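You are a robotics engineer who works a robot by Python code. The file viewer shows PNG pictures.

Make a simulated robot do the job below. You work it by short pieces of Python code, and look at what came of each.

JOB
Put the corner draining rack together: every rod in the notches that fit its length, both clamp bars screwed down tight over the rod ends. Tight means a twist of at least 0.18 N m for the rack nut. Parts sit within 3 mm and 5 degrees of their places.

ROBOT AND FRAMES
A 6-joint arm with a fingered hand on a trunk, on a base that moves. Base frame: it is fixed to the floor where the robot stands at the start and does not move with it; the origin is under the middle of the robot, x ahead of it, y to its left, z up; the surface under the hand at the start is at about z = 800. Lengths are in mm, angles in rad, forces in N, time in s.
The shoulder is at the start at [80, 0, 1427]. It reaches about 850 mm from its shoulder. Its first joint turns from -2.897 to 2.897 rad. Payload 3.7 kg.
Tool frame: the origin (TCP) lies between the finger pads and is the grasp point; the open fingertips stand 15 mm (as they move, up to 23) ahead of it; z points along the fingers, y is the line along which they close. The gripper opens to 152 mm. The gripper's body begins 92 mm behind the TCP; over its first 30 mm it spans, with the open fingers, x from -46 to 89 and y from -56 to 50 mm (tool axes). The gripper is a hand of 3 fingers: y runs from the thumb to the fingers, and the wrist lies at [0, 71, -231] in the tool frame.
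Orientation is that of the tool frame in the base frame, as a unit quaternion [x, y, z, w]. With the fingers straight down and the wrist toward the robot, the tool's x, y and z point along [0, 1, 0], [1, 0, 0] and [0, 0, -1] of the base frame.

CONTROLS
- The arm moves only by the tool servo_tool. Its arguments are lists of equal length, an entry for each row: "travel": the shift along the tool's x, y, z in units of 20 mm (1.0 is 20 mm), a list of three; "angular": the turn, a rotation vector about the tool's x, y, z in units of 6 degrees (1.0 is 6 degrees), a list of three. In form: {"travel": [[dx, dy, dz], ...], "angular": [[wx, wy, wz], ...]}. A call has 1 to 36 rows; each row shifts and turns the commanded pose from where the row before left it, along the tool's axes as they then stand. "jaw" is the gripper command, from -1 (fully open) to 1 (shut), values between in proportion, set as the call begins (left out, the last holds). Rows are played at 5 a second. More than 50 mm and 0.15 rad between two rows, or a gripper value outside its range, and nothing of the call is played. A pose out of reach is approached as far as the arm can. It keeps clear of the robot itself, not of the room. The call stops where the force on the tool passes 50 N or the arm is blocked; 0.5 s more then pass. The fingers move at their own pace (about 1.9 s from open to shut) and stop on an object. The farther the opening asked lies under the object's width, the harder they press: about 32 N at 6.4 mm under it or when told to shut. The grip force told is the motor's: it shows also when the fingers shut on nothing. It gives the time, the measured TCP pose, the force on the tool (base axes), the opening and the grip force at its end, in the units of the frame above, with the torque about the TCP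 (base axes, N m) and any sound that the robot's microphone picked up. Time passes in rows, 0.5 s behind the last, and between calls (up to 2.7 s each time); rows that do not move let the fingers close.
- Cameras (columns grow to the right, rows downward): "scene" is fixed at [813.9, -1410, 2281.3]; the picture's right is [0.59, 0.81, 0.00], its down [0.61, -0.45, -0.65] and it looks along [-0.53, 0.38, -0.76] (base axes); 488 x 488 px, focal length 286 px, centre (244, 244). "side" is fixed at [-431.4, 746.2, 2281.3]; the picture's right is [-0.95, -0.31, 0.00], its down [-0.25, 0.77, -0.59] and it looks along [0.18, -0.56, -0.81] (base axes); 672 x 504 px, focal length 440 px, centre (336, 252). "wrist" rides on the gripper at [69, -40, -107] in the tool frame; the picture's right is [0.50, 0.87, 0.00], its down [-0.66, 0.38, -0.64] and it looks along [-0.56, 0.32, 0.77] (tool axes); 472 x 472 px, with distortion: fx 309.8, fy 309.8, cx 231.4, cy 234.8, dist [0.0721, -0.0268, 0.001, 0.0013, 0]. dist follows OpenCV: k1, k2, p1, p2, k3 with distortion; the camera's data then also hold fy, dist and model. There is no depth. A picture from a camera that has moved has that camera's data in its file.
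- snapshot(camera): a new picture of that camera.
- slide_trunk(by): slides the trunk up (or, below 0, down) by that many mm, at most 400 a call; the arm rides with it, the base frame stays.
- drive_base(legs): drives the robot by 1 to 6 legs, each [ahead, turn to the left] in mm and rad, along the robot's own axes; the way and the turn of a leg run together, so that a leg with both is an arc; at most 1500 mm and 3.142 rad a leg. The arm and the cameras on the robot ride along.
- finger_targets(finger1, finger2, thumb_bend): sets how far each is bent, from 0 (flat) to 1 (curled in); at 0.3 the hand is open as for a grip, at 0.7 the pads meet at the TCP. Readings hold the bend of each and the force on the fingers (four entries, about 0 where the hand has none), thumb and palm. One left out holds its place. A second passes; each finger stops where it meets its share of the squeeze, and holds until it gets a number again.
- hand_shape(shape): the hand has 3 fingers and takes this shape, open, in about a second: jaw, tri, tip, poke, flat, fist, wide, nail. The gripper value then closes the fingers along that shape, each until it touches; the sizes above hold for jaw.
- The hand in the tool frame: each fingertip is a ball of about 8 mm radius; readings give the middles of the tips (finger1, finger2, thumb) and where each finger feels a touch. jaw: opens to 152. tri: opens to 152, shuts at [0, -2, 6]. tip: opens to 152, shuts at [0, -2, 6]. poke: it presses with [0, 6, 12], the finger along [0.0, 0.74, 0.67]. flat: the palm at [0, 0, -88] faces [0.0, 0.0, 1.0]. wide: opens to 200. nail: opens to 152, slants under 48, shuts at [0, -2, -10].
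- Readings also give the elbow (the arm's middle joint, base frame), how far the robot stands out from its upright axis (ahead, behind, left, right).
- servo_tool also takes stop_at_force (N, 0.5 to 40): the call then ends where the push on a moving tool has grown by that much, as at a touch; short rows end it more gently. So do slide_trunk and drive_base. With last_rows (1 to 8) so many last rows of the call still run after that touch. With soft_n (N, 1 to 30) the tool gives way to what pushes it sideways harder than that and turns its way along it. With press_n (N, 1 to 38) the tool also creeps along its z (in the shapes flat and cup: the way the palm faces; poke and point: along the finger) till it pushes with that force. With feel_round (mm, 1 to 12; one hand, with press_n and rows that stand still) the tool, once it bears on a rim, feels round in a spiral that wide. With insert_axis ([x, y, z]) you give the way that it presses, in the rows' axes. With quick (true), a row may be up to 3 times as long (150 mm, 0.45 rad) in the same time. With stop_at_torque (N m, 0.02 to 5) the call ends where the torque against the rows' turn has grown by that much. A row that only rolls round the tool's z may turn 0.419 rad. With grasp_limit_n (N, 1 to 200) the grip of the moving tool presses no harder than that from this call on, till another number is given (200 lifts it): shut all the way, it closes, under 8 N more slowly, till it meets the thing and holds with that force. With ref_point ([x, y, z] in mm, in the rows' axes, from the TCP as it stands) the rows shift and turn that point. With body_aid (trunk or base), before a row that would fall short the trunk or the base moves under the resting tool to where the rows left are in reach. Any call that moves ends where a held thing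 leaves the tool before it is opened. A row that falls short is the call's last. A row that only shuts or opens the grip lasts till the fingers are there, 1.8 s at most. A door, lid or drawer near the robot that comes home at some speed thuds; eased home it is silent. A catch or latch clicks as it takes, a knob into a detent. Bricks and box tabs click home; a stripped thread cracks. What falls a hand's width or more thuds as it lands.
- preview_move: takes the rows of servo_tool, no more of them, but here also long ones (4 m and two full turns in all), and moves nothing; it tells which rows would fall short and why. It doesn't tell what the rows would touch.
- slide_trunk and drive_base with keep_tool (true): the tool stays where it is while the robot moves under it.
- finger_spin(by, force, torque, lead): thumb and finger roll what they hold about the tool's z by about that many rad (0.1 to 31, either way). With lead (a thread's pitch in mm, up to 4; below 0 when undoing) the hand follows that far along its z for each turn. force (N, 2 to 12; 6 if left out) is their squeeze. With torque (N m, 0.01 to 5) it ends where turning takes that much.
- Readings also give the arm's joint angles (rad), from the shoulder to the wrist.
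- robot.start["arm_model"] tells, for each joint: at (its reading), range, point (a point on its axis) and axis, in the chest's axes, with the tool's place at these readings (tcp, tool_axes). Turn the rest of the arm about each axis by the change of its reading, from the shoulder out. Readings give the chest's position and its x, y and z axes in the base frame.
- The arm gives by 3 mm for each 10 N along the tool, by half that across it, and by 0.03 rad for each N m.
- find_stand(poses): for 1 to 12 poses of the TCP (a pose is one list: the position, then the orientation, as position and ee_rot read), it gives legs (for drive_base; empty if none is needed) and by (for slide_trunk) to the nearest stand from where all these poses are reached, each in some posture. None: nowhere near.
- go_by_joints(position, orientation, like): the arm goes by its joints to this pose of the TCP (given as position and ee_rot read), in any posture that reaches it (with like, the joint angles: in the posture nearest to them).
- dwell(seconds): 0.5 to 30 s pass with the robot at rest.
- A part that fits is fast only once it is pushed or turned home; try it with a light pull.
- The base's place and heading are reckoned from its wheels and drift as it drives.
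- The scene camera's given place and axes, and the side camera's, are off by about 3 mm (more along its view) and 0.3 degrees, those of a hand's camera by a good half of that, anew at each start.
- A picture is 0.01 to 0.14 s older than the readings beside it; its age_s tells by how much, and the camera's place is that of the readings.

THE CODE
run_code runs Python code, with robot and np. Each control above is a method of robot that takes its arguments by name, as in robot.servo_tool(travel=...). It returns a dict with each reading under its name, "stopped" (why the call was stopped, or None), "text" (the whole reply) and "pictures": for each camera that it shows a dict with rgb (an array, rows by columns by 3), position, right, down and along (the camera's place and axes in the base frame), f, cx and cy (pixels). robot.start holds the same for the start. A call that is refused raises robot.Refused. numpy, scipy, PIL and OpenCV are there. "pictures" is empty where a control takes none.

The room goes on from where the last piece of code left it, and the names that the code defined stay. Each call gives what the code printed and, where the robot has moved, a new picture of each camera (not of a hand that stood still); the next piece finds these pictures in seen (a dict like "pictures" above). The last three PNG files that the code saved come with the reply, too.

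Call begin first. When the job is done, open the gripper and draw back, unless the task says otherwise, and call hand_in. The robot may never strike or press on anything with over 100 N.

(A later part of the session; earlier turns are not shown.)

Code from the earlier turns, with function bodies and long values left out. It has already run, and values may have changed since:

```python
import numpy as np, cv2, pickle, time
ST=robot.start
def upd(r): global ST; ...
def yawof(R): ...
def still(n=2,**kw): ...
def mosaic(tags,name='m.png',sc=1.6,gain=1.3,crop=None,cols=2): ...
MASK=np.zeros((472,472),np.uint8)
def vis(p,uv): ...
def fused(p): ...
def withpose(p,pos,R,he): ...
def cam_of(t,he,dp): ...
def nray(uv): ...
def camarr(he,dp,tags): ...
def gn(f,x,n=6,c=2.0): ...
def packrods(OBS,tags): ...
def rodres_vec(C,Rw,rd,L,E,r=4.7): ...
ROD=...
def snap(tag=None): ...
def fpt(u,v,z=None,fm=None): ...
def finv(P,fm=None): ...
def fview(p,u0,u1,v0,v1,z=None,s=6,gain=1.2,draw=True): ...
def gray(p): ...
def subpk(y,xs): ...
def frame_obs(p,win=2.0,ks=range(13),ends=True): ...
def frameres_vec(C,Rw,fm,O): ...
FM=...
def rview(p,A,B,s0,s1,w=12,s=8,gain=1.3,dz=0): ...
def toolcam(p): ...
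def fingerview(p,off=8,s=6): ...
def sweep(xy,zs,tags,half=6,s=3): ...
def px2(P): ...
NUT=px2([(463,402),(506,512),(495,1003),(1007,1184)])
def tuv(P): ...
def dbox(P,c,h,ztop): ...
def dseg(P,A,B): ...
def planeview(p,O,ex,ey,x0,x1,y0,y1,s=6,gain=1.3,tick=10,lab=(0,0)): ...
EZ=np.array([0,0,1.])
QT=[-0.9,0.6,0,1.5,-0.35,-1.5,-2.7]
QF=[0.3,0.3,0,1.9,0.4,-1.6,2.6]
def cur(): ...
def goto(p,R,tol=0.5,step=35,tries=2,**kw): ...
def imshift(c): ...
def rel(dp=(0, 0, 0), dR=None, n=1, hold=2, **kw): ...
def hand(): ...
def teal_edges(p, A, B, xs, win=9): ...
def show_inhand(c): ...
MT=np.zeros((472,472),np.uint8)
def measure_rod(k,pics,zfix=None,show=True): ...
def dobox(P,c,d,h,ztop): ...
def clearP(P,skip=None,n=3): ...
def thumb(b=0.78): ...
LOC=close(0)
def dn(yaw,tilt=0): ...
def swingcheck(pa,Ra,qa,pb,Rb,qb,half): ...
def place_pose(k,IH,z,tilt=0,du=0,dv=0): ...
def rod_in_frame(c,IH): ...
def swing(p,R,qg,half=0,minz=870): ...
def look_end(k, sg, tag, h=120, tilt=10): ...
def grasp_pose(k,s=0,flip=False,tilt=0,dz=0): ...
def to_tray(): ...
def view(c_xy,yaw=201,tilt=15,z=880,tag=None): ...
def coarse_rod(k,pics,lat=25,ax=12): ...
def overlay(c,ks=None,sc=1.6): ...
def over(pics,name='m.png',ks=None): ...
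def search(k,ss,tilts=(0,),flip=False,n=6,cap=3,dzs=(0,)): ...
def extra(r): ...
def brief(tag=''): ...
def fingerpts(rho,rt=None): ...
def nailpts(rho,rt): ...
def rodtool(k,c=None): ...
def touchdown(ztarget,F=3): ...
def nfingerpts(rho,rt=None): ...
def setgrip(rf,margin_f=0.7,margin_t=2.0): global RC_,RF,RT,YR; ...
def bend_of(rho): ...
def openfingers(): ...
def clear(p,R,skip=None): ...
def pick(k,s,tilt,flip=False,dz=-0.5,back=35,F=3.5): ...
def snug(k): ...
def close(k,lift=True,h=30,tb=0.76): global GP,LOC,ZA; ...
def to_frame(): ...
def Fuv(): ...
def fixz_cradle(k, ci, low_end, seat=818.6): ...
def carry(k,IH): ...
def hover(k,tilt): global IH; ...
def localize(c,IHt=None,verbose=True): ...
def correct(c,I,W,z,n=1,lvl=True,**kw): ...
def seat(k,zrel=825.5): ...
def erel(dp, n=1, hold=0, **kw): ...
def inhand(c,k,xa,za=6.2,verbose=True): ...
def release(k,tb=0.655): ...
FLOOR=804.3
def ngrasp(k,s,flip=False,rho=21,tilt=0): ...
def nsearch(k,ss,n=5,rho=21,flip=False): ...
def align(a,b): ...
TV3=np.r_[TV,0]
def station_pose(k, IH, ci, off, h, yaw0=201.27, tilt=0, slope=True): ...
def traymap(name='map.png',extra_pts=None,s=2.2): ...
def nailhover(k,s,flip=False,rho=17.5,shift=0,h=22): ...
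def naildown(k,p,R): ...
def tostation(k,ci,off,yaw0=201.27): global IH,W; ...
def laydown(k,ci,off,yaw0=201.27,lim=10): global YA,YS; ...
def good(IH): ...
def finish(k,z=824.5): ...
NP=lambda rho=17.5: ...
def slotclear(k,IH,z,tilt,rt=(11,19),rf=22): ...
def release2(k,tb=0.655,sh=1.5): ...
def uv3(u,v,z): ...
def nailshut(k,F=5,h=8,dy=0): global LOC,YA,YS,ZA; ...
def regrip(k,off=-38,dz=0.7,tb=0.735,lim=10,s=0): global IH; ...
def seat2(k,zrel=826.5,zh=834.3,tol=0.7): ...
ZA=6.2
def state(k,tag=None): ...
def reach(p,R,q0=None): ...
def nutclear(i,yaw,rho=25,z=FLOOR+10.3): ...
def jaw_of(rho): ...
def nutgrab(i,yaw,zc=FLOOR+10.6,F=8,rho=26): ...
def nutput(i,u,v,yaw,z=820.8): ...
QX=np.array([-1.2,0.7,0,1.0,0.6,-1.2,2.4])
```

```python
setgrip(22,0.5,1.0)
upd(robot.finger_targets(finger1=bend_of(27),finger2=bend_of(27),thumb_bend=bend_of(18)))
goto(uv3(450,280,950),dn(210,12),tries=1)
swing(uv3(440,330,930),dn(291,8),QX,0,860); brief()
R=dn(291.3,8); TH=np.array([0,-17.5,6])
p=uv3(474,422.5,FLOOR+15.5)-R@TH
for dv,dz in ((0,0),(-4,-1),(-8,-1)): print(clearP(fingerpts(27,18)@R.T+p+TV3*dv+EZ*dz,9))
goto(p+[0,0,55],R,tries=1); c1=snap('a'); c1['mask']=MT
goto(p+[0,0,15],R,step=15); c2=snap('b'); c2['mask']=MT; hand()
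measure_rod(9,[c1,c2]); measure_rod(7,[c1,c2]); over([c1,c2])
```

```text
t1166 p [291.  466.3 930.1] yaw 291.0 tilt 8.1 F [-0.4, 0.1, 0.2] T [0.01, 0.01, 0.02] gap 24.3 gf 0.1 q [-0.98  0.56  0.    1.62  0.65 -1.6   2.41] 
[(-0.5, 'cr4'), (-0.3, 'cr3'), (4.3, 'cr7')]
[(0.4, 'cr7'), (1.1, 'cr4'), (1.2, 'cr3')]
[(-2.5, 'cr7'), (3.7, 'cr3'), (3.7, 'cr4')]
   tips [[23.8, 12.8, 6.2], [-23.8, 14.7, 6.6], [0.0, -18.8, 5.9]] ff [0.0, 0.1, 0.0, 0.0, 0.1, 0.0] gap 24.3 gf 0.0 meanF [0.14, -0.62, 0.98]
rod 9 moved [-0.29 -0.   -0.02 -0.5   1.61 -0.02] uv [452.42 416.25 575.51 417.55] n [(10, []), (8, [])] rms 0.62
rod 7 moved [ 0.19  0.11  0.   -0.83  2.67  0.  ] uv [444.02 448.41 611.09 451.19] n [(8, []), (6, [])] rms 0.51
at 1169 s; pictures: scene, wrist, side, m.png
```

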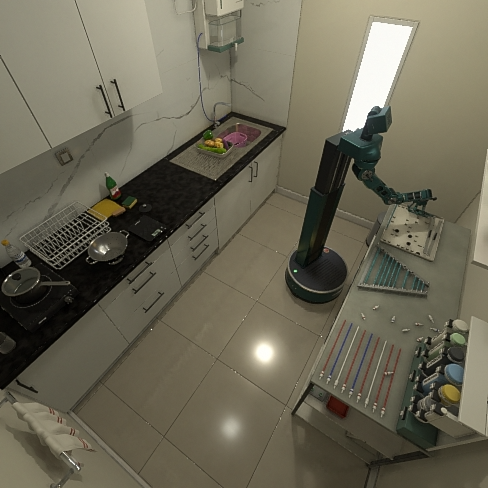

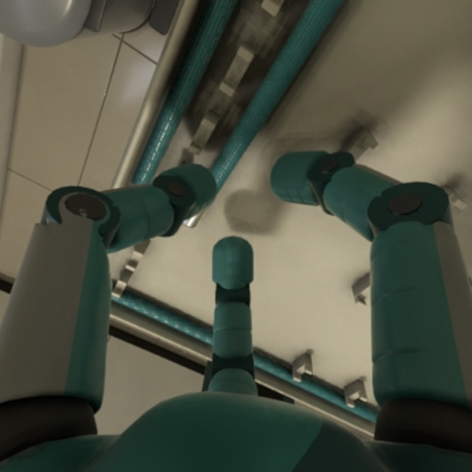

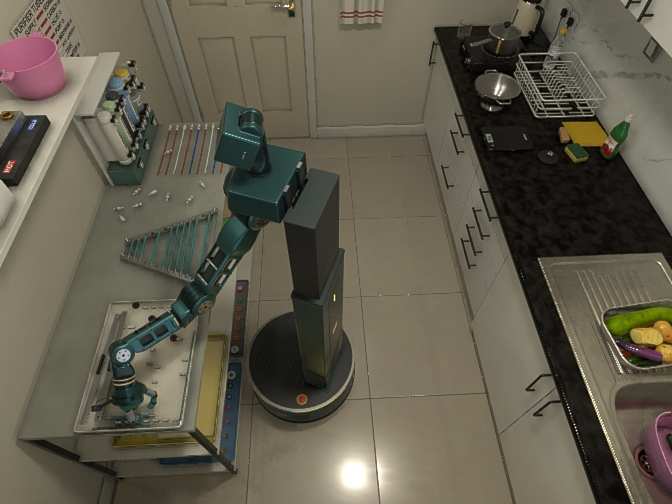

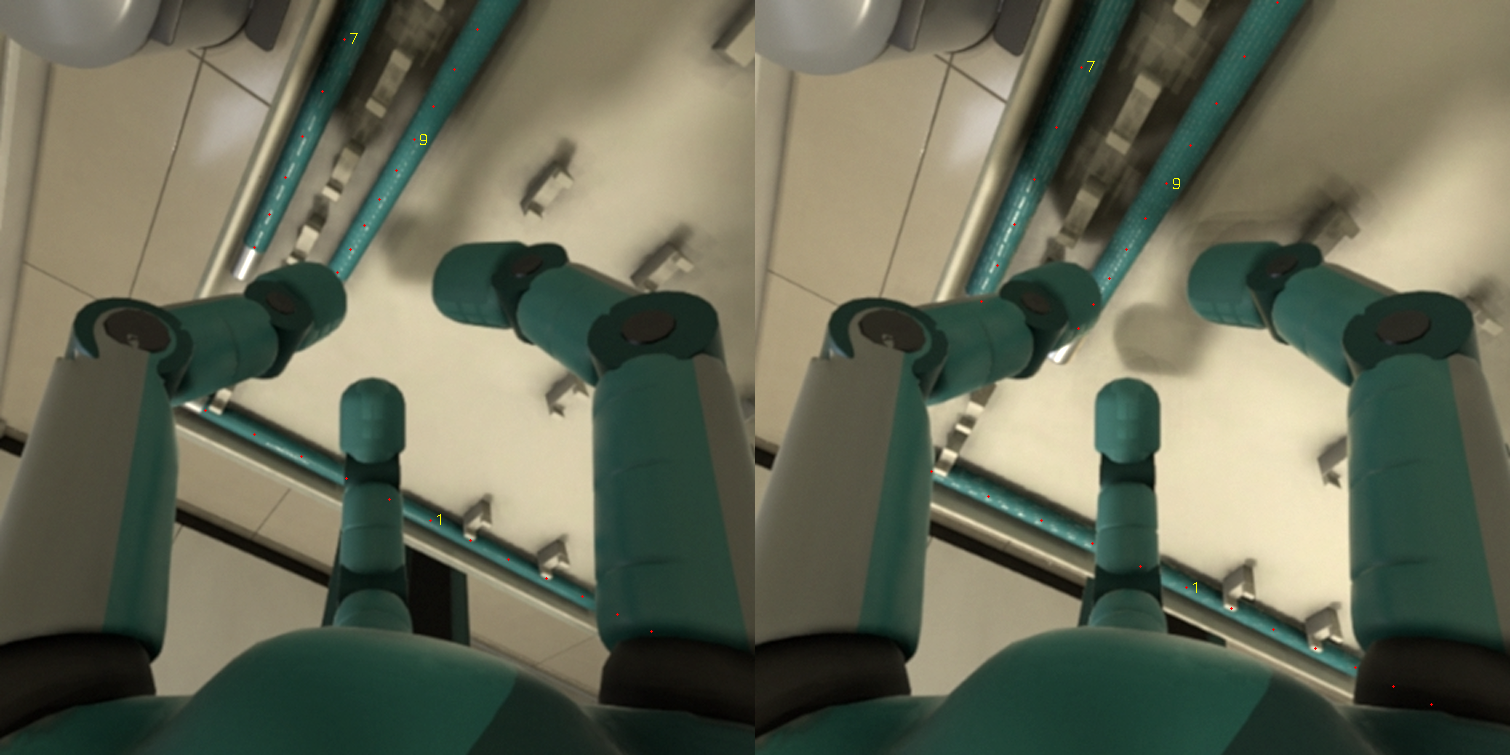

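```python
upd(robot.finger_targets(finger1=bend_of(23),finger2=bend_of(23)))
goto(p+[0,0,5],R,step=5); goto(p,R,step=2,tries=1,stop_at_force=3); brief(); hand(); snap('a')
rel(-TV3*5-EZ*1.0,n=4,stop_at_force=3); brief(); hand(); snap('b')
R2=dn(291.3,0); p2=uv3(464,408,FLOOR+11)-R2@TH
goto(p2,R2,step=2.5,tries=1,stop_at_force=3); brief(); hand(); snap('c')
mosaic(['a','b','c'],sc=1.3,cols=3)
```

```text
t1173 p [294.5 548.3 825.5] yaw 291.5 tilt 8.1 F [-0.8, -0.7, 0.4] T [0.01, -0.01, -0.04] gap 21.5 gf 0.1 q [-1.06  0.74  0.    0.86  0.7  -1.1   2.1 ] 
   tips [[21.3, 11.2, 6.4], [-21.1, 11.7, 5.7], [0.0, -18.8, 5.9]] ff [0.1, 0.0, 0.1, 0.1, 0.0, 0.0] gap 21.5 gf 0.1 meanF [0.17, -0.01, 0.13]
  >> touch: [-, -, [-0.2, -14.6, 11.7]]
 t1175 p [297.1 544.2 821.8] yaw 291.5 tilt 8.0 F [-0.4, -0.1, 1.3] T [0.0, 0.0, 0.0] gap 21.8 gf 0.8 q [-1.05  0.72  0.    0.89  0.7  -1.11  2.09] 
   tips [[21.3, 11.2, 6.4], [-21.1, 11.7, 5.7], [-0.4, -18.7, 5.8]] ff [0.0, 0.0, 0.1, 0.0, 1.5, 0.0] gap 21.8 gf 0.8 meanF [-0.09, 0.44, 1.26]
 t1177 p [289.8 533.3 822.8] yaw 291.1 tilt 0.5 F [0.4, 0.0, -0.6] T [-0.01, 0.0, 0.03] gap 21.3 gf 0.2 q [-1.1   0.75  0.    0.87  0.55 -1.18  2.2 ] 
   tips [[21.3, 11.2, 6.4], [-21.1, 11.7, 5.7], [-0.4, -18.1, 6.3]] ff [0.0, 0.1, 0.0, 0.0, 0.1, 0.0] gap 21.3 gf 0.2 meanF [-0.55, 0.16, -0.15]
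at 1177 s; pictures: scene, wrist, side, m.png
```

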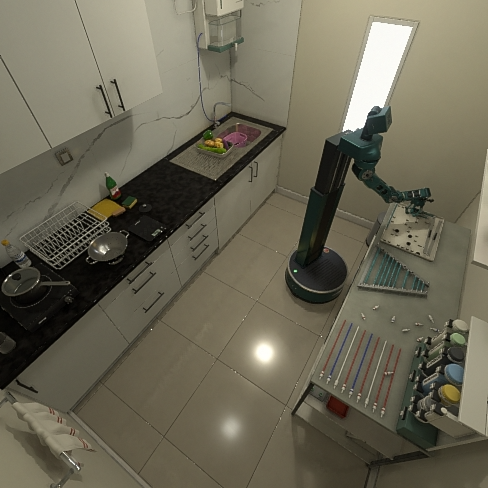

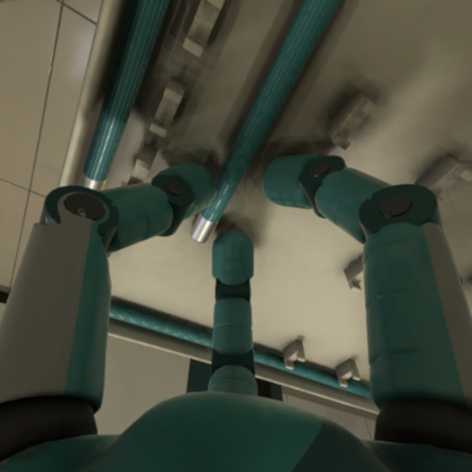

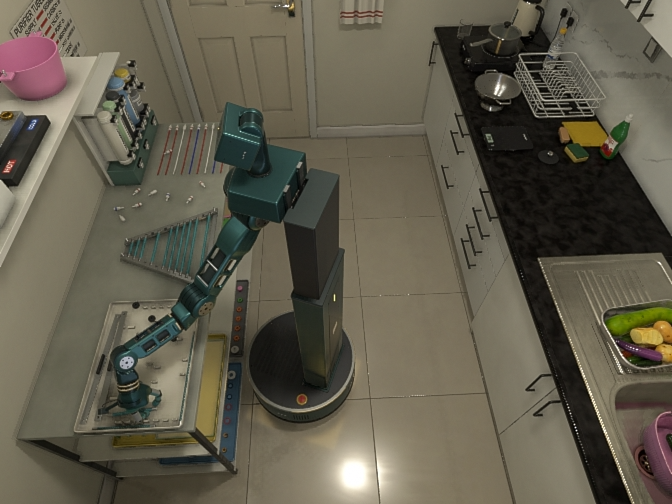

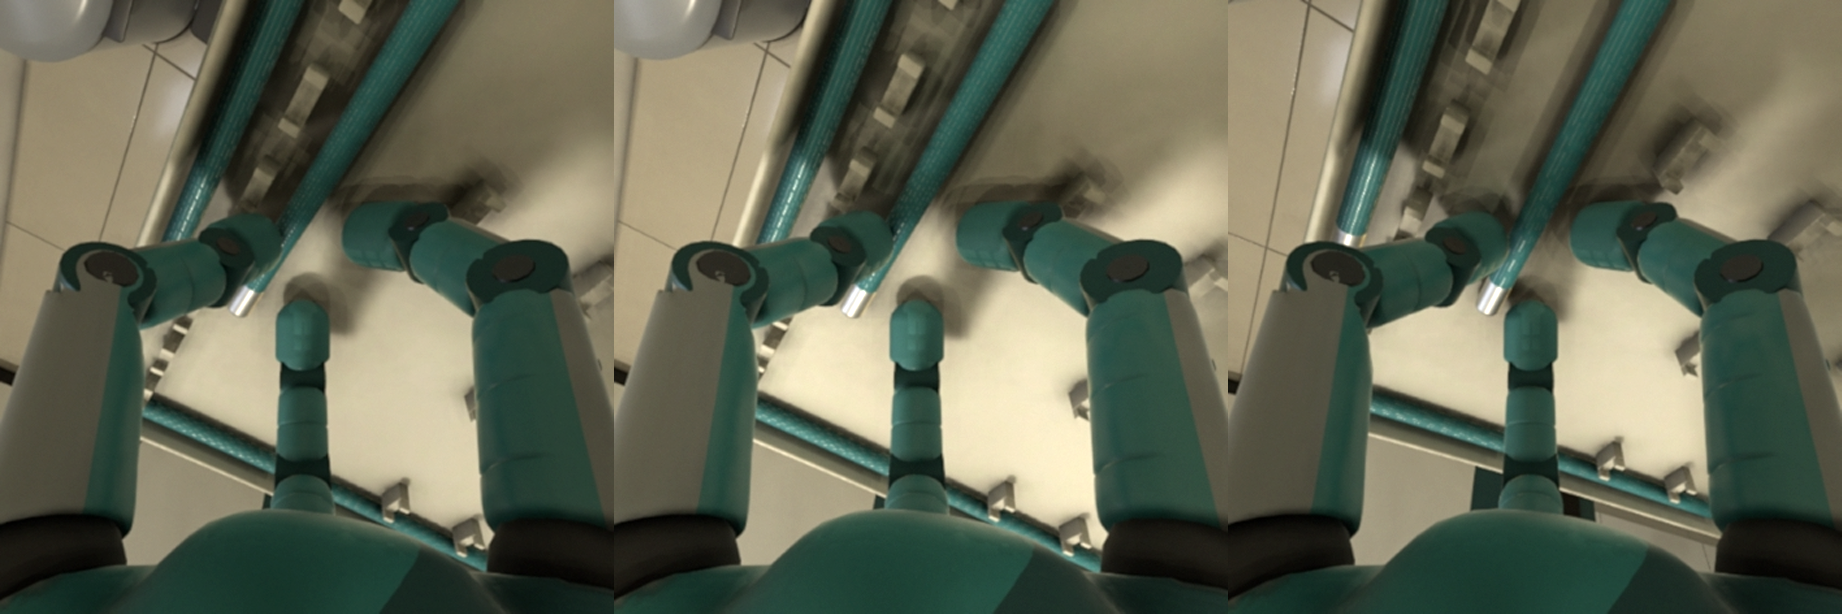

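```python
z=cur()[0][2]; rel((0,0,820.4-z),n=2,stop_at_force=3); still(1,grasp_limit_n=5)
thumb(0.71); hand(); snap('a')
R3=dn(306,0); p3=uv3(394,361,820.6)
goto(p3,R3,step=5,tries=1,stop_at_force=5); brief(); hand(); snap('b'); mosaic(['a','b'])
```

```text
>> touch: [-, [-21.2, 5.3, 9.1], [2.7, -7.7, 12.7]]
   tips [[20.9, 11.9, 6.0], [-21.1, 11.7, 5.7], [0.1, -10.1, 7.5]] ff [0.2, 0.8, 0.1, 0.0, 2.6, 0.1] gap 15.0 gf 1.7 meanF [-0.02, 0.16, 0.78]
 t1183 p [236.8 480.3 821.8] yaw 306.0 tilt 0.2 F [-0.1, 0.7, 3.0] T [0.02, -0.02, -0.03] gap 13.1 gf 3.9 q [-1.13  0.53  0.    1.28  0.6  -1.46  2.12] 
   tips [[20.9, 11.9, 6.0], [-19.6, 11.3, 5.7], [0.0, -6.4, 6.3]] ff [2.2, 1.4, 0.0, 0.0, 3.8, 0.0] gap 13.1 gf 3.9 meanF [0.26, 0.41, 2.71]
at 1183 s; pictures: scene, wrist, side, m.png
```

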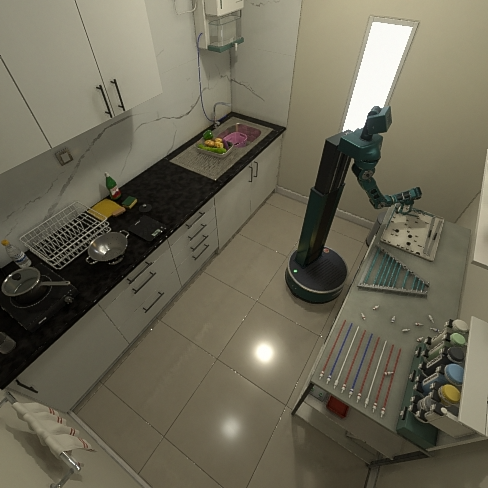

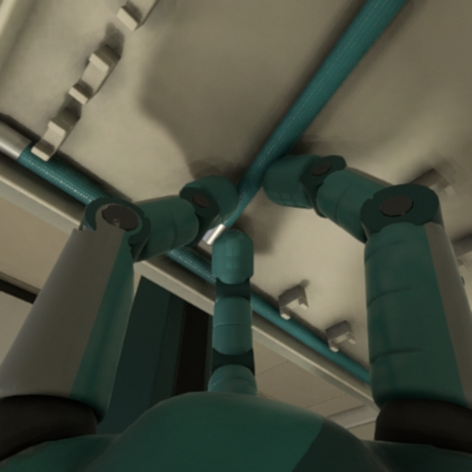

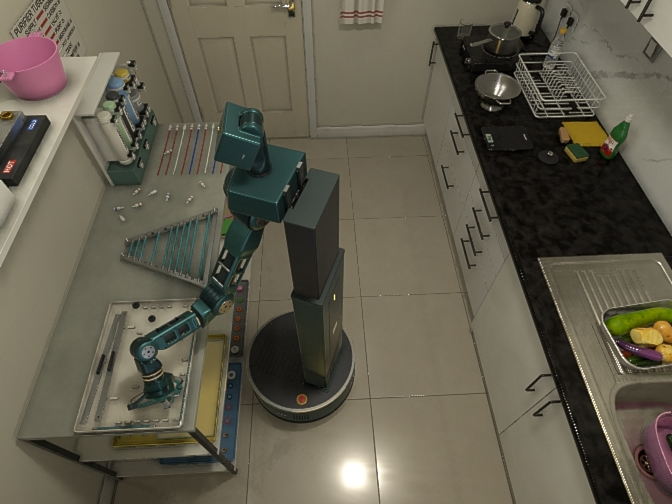

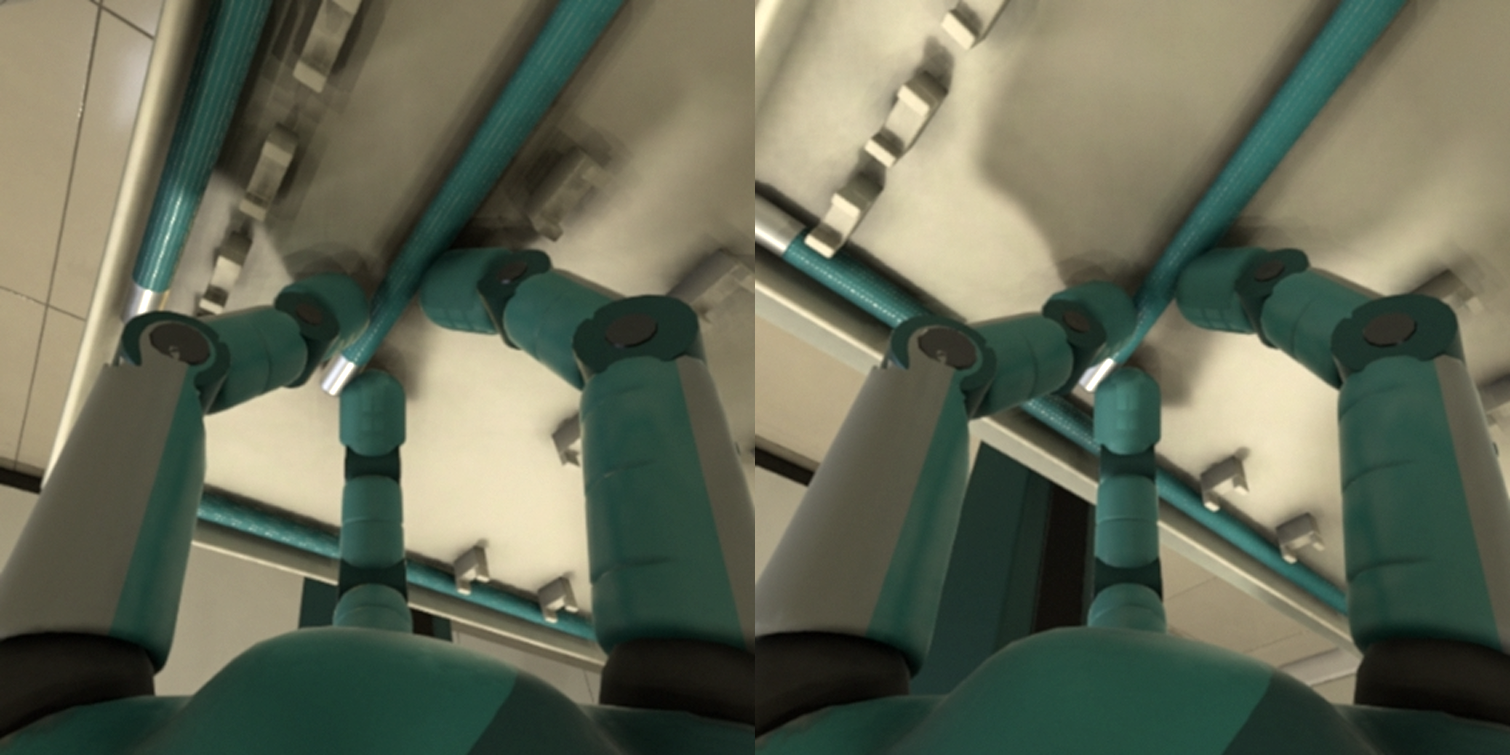

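```python
pp,RR=cur(); ROD[9]=np.array([[-14,1.5,0],[109,1.5,0]])@RR.T+pp; ROD[9][:,2]=809.3
thumb(0.645); erel(RR[:,1]*2,hold=1); erel((0,0,20),n=3); erel((0,0,30),n=2)
m=ROD[9].mean(0); goto(np.r_[m[:2]-RR[:2,0]*10+RR[:2,1]*25,880],dn(306,0),tries=1); upd(robot.hand_shape(shape='nail')); c1=snap('a'); c1['mask']=MASK
coarse_rod(9,[c1],lat=8,ax=8); measure_rod(9,[c1]); over([c1],name='m2.png')
for s in (0,): p,R=ngrasp(9,s,False,19); print(s,yawof(R),clearP(NP(19)@R.T+p,9))
p,R=nailhover(9,0,rho=19)
```

```text
coarse 9 (np.float64(12.252044435078712), 3, -1, 0)
rod 9 moved [ 2.27  1.82 -0.    2.03  2.23 -0.  ] uv [383.28 359.54 503.18 387.46] n [(13, [0])] rms 0.02
0 304.3799661859777 [(8.5, 'cr2'), (15.5, 'cr3'), (17.0, 'cr7')]
   tips [[17.7, 9.3, -9.6], [-16.1, 9.2, -9.9], [-0.8, -19.3, -11.1]] ff [0.1, 0.1, 0.1, 0.1, 0.0, 0.1] gap 21.2 gf 0.0 meanF [-0.15, -0.04, -0.01]
rod 9 moved [-0.17  0.02 -0.03 -0.14 -0.12 -0.02] uv [383.14 359.62 503.   387.4 ] n [(10, [1]), (9, [0, 1])] rms 0.14
[(8.5, 'cr2'), (15.6, 'cr3'), (17.1, 'cr7')]
at 1197 s; pictures: scene, wrist, side, m2.png, m.png
```

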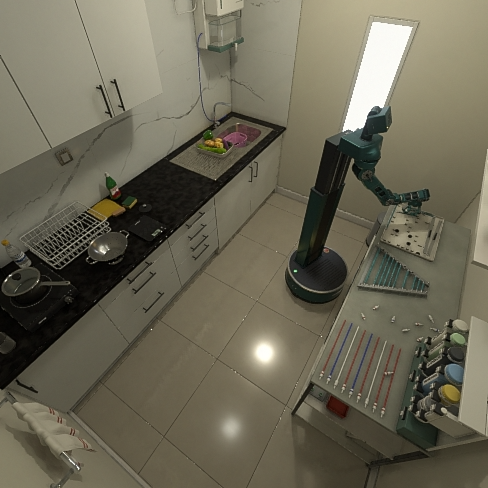

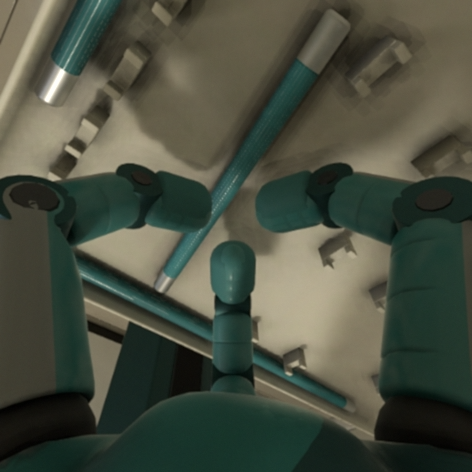

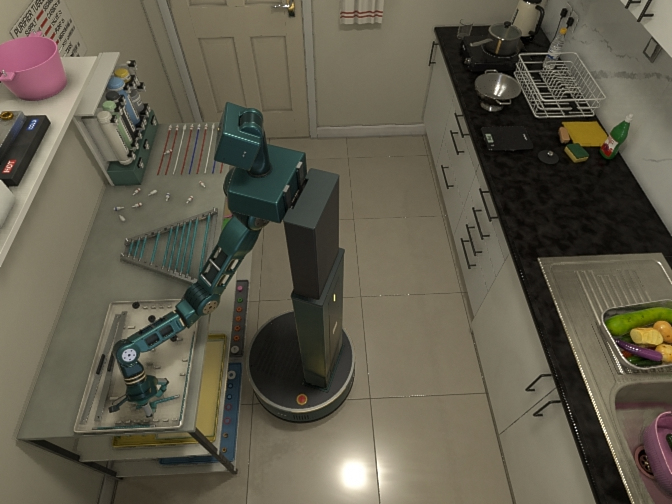

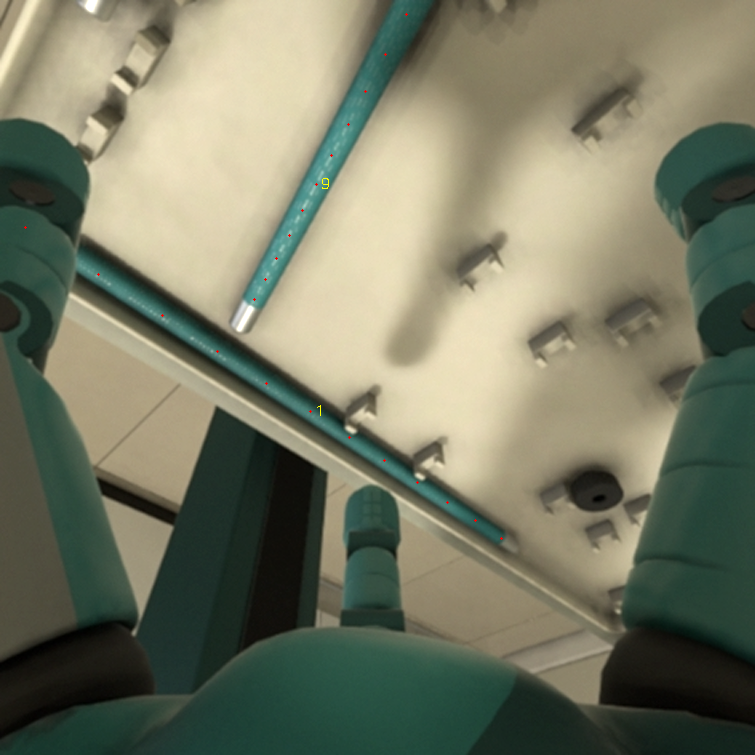

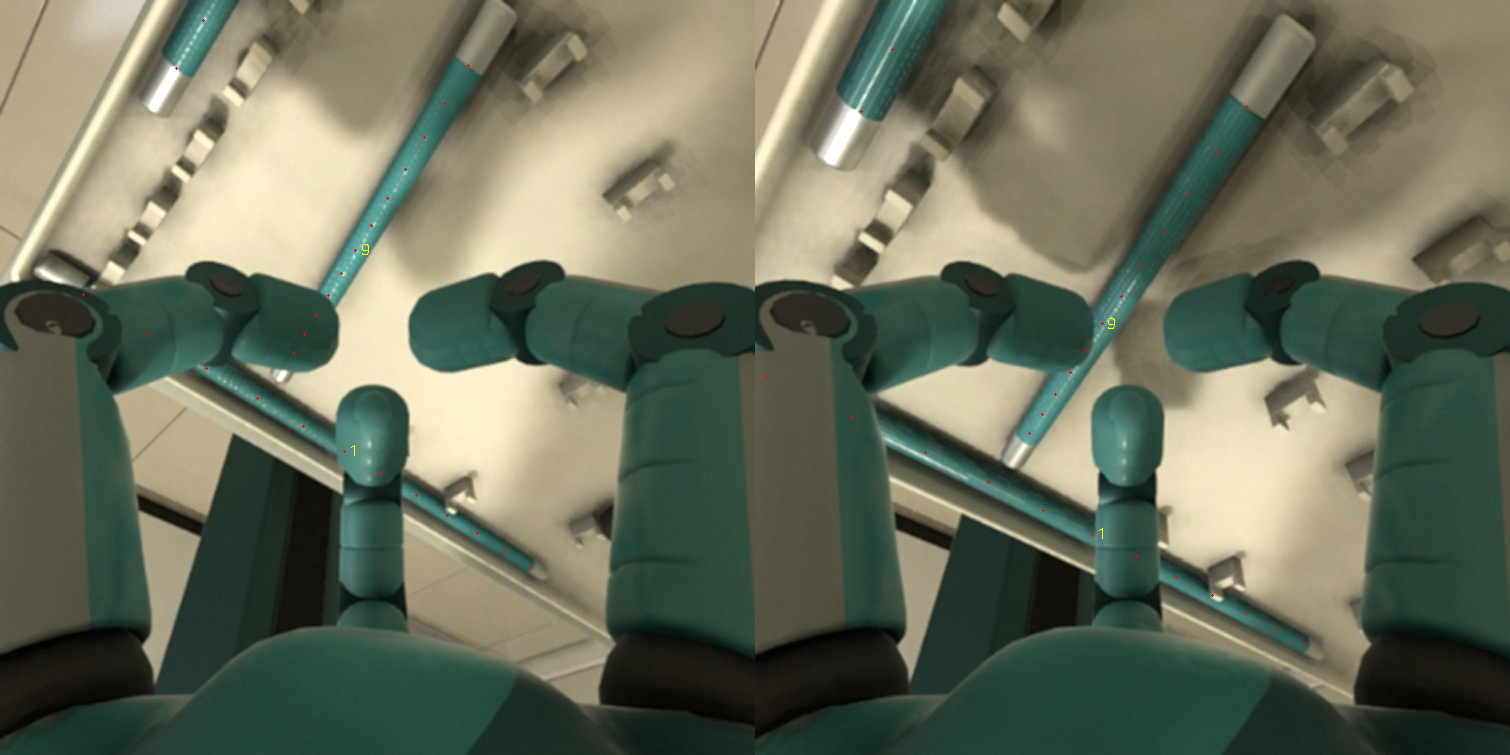

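```python
naildown(9,p,R)
if cur()[0][2]<803.3: IH=nailshut(9,dy=0); mosaic(['a','b'])
p,R=station_pose(9,IH,22,60,0,21.27); print(clearP(np.vstack([nfingerpts(r_) for r_ in (19,14,9)])@R.T+p,9))
q=np.array(ST['joint angles'])
for pp,RR in ((uv3(443,300,835),dn(320)),(uv3(450,190,835),dn(350)),(p+EZ*25,R),(p,R),(p+EZ*70,R),(uv3(480,0,890),dn(335)),(uv3(500,-100,890),dn(290)),(uv3(520,-180,890),dn(245)),(np.array([560,-40,890.]),dn(201,7))):
    e,q=reach(pp,RR,q); print(e,q)
```

```text
[-60.28  -4.01   2.31  62.76  -3.92   2.14]
 t1200 p [279.8 505.1 802.8] yaw 304.3 tilt 0.0 F [0.0, 0.4, -0.6] T [-0.03, 0.0, 0.0] gap 21.2 gf 0.0 q [-1.08  0.69  0.    0.92  0.63 -1.31  1.97] 
  >> touch: [[17.7, 10.0, -2.2], [-16.1, 10.0, -1.7], [0.2, -18.8, -0.9]]
  >> touch: [[17.7, 10.0, -2.2], [-16.1, 10.0, -1.7], [0.2, -18.8, -0.9]]
   tips [[17.7, 9.3, -9.6], [-15.5, 10.4, -9.5], [-0.8, -19.3, -11.1]] ff [1.0, 1.0, 0.0, 0.0, 0.6, 0.1] gap 21.9 gf 0.0 meanF [0.12, -0.12, 2.06]
pose z 802.7525471006896 rod [-62.42  -4.98  -6.51  60.62  -4.82  -6.54]
  >> touch: [[3.4, 1.2, -6.6], [-3.3, 0.5, -6.2], [0.0, -12.4, -8.5]]
   tips [[8.2, 3.8, -10.4], [-6.9, 3.7, -9.4], [-0.1, -17.1, -10.0]] ff [5.8, 6.2, 0.0, 0.0, 5.9, 0.1] gap 8.9 gf 5.5 meanF [0.18, -0.39, 2.99]
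pose z 802.6192487456365 [-62.29  -5.25  -6.6   60.75  -5.1   -6.71]
inhand [-62.28  -7.85  -6.54] [60.82 -7.21 -6.44] n 10 [0, 1] res [-0.    0.    0.01  0.02  0.02 -0.07  0.02  0.1 ]
  >> touch: [[3.1, 1.6, -4.5], [-3.2, 0.6, -4.8], [-0.6, -12.2, -8.5]]
   tips [[8.2, 3.8, -10.4], [-6.9, 3.7, -9.4], [-0.1, -17.1, -10.0]] ff [5.4, 6.3, 0.1, 0.1, 4.8, 0.1] gap 8.6 gf 5.1 meanF [0.23, -0.32, 0.25]
inhand [-62.05  -8.22  -5.85] [61.05 -7.57 -6.55] n 10 [0, 1] res [ 0.04  0.05  0.07  0.47  0.43 -0.6  -0.19  0.11]
[(11.0, 'nut0'), (15.4, 'nut1'), (16.3, 'cr23')]
0.0 [-0.96  0.6   0.    1.22  0.7  -1.71  1.79]
39.2 [-0.78  0.57  0.    1.18  0.66 -2.01  1.25]
45.3 [-0.63  1.1   0.    0.03  0.11 -2.01  0.29]
38.1 [-0.63  1.06  0.    0.03  0.11 -1.94  0.28]
65.2 [-0.64  1.15  0.    0.03  0.12 -2.01  0.33]
74.1 [-0.32  1.18  0.    0.03  0.49 -2.01  0.8 ]
79.1 [-0.04  1.19  0.    0.03  0.67 -1.78  1.23]
83.6 [ 0.11  1.21  0.    0.03  0.7  -1.41  1.74]
115.0 [ 0.23  1.21  0.    0.03  0.6  -1.07  2.3 ]
at 1204 s; pictures: scene, wrist, side, m.png
```

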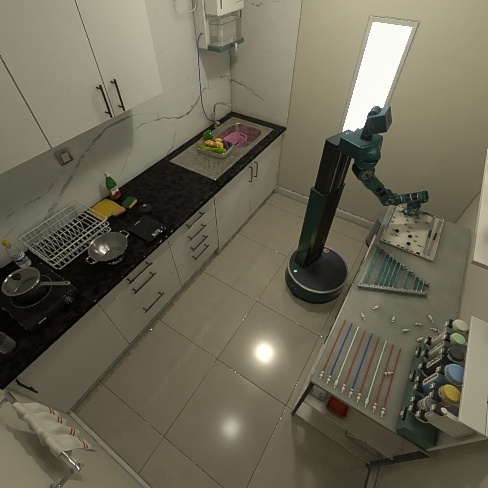

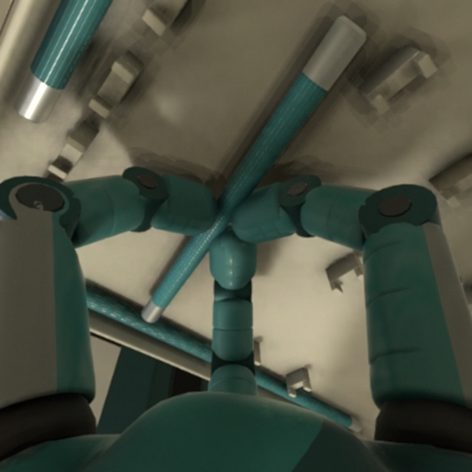

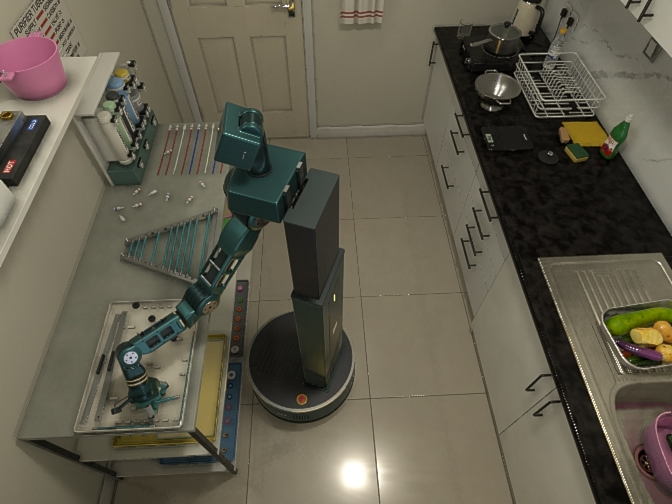

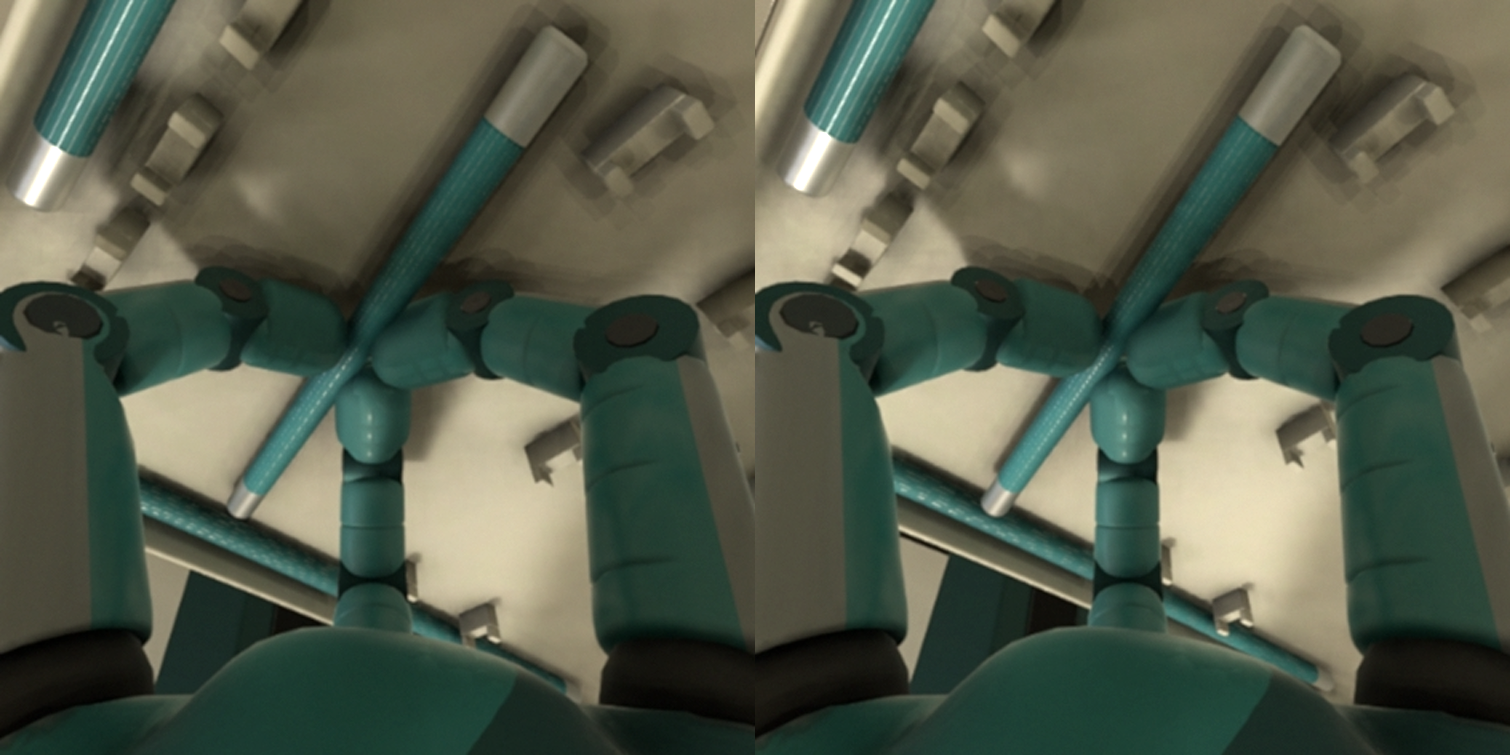

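```python
def nslotclear(k,IH,z,tilt,rhos=(9,13,17)):
    p,R=place_pose(k,IH,z,tilt); P=np.vstack([nfingerpts(rf,rt) for rf,rt in ((8.5,17),(14,20))]); Q=P@R.T+p; out=[]
    for j in (k-1,k+1):
        h=177-11*j; out.append((j,round(float(dseg(Q,fpt(j*FM[4],h,822.7),fpt(j*FM[4],-h,822.7)).min()-12.5),1)))
    return out
for tilt in (0,3,6): print(tilt,[nslotclear(9,IH,z,tilt) for z in (828,829,830)])
rel((0,0,40),n=5,hold=2); hand(); IH=inhand(snap('a'),9,LOC[0,0],ZA)
goto(uv3(500,100,852),dn(262,0),step=15,tries=1); hand(); IH=inhand(snap('b'),9,LOC[0,0],ZA)
mosaic(['a','b'])
```

```text
0 [[(8, -0.7), (10, -1.4)], [(8, 0.2), (10, -0.4)], [(8, 1.2), (10, 0.6)]]
3 [[(8, -1.8), (10, -0.2)], [(8, -0.8), (10, 0.8)], [(8, 0.1), (10, 1.8)]]
6 [[(8, -2.9), (10, 1.0)], [(8, -2.0), (10, 2.0)], [(8, -1.0), (10, 2.9)]]
  >> touch: [[3.2, 1.6, -4.8], [-2.7, 0.3, -5.1], [-0.1, -12.7, -8.9]]
   tips [[8.2, 3.8, -10.4], [-6.9, 3.7, -9.4], [-0.1, -17.1, -10.0]] ff [5.4, 6.3, 0.1, 0.1, 4.9, 0.0] gap 8.6 gf 4.9 meanF [-0.67, -0.35, -0.54]
inhand [-62.03  -7.94  -6.02] [61.08 -7.67 -6.45] n 8 [0, 1] res [ 0.03  0.05  0.08  0.52  0.38 -0.46 -0.12  0.04]
   tips [[8.2, 3.8, -10.4], [-6.9, 3.7, -9.4], [-0.1, -17.1, -10.0]] ff [5.5, 6.3, 0.0, 0.1, 5.0, 0.1] gap 8.6 gf 5.7 meanF [-0.16, -0.23, -0.05]
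inhand [-61.99  -8.39  -5.74] [61.11 -7.55 -6.54] n 10 [0, 1] res [ 0.04  0.06  0.09  0.58  0.51 -0.7  -0.22  0.14]
at 1210 s; pictures: scene, wrist, side, m.png
```

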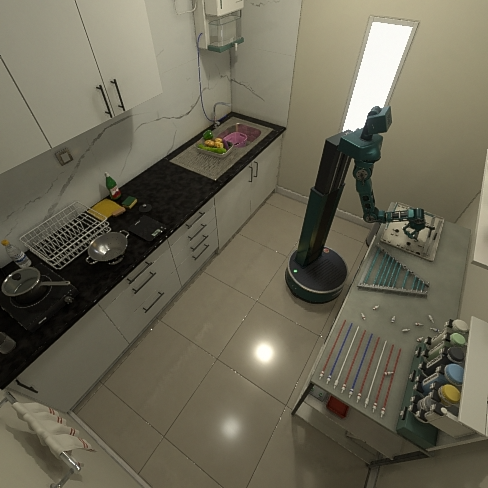

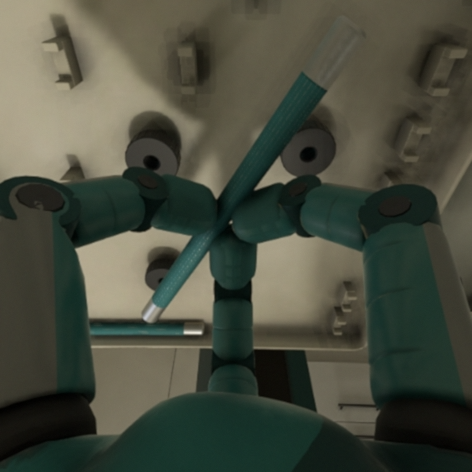

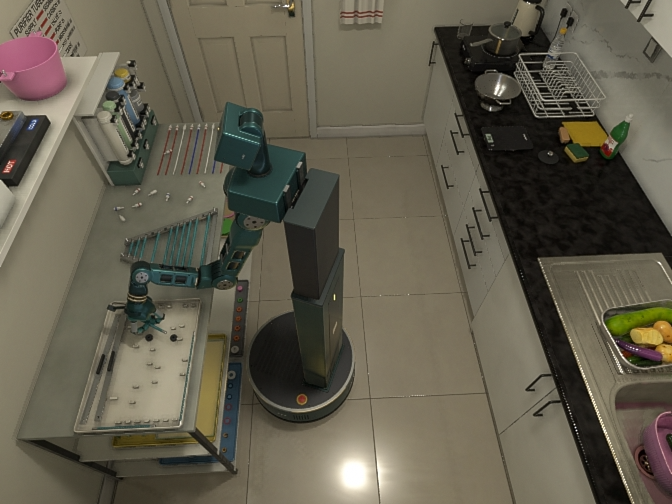

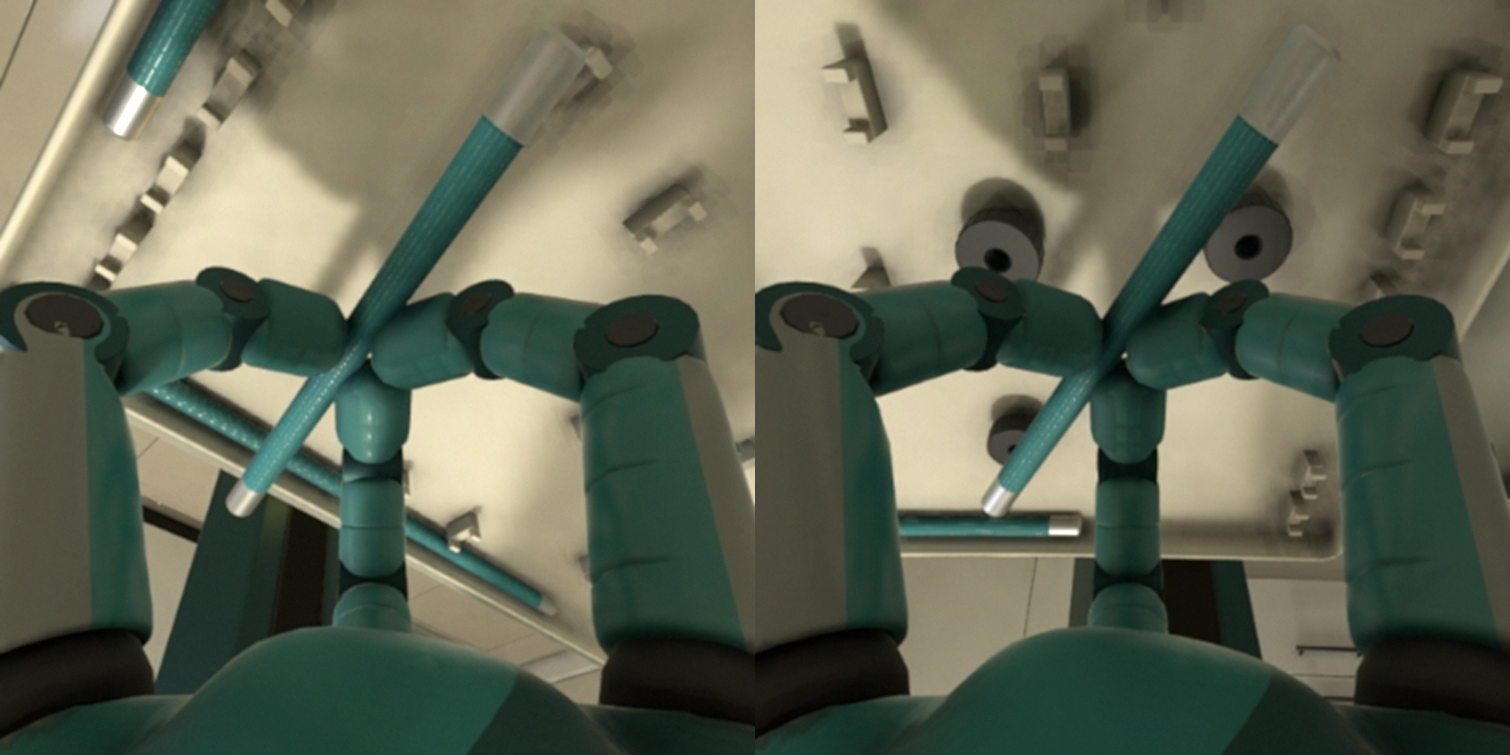

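```python
p,R=place_pose(9,IH,862,1.5); goto(p,R,step=15,tries=1); hand(); IH=inhand(snap('a'),9,LOC[0,0],ZA)
p,R=place_pose(9,IH,838,1.5); goto(p,R,step=8); c,I,W=state(9,'b'); print((rod_in_frame(snap(),I)-[9*FM[4],0,0]).ravel())
mosaic(['a','b'],sc=2)
```

```text
   tips [[8.2, 3.8, -10.4], [-6.9, 3.7, -9.4], [-0.1, -17.1, -10.0]] ff [5.4, 6.2, 0.0, 0.0, 4.9, 0.0] gap 8.5 gf 4.7 meanF [0.01, 0.14, -0.48]
inhand [-62.01  -8.2   -5.91] [61.1  -7.76 -6.41] n 4 [0, 1] res [ 0.04  0.05  0.09  0.55  0.48 -0.72 -0.14  0.07]
  rod ends u [ 0.21 -0.13] v mid -0.11 z [838.5  838.89] inhand [-8.17 -6.01 -7.44 -6.43]
[  0.21  61.44 838.5   -0.13 -61.67 838.89]
at 1218 s; pictures: scene, wrist, side, m.png
```

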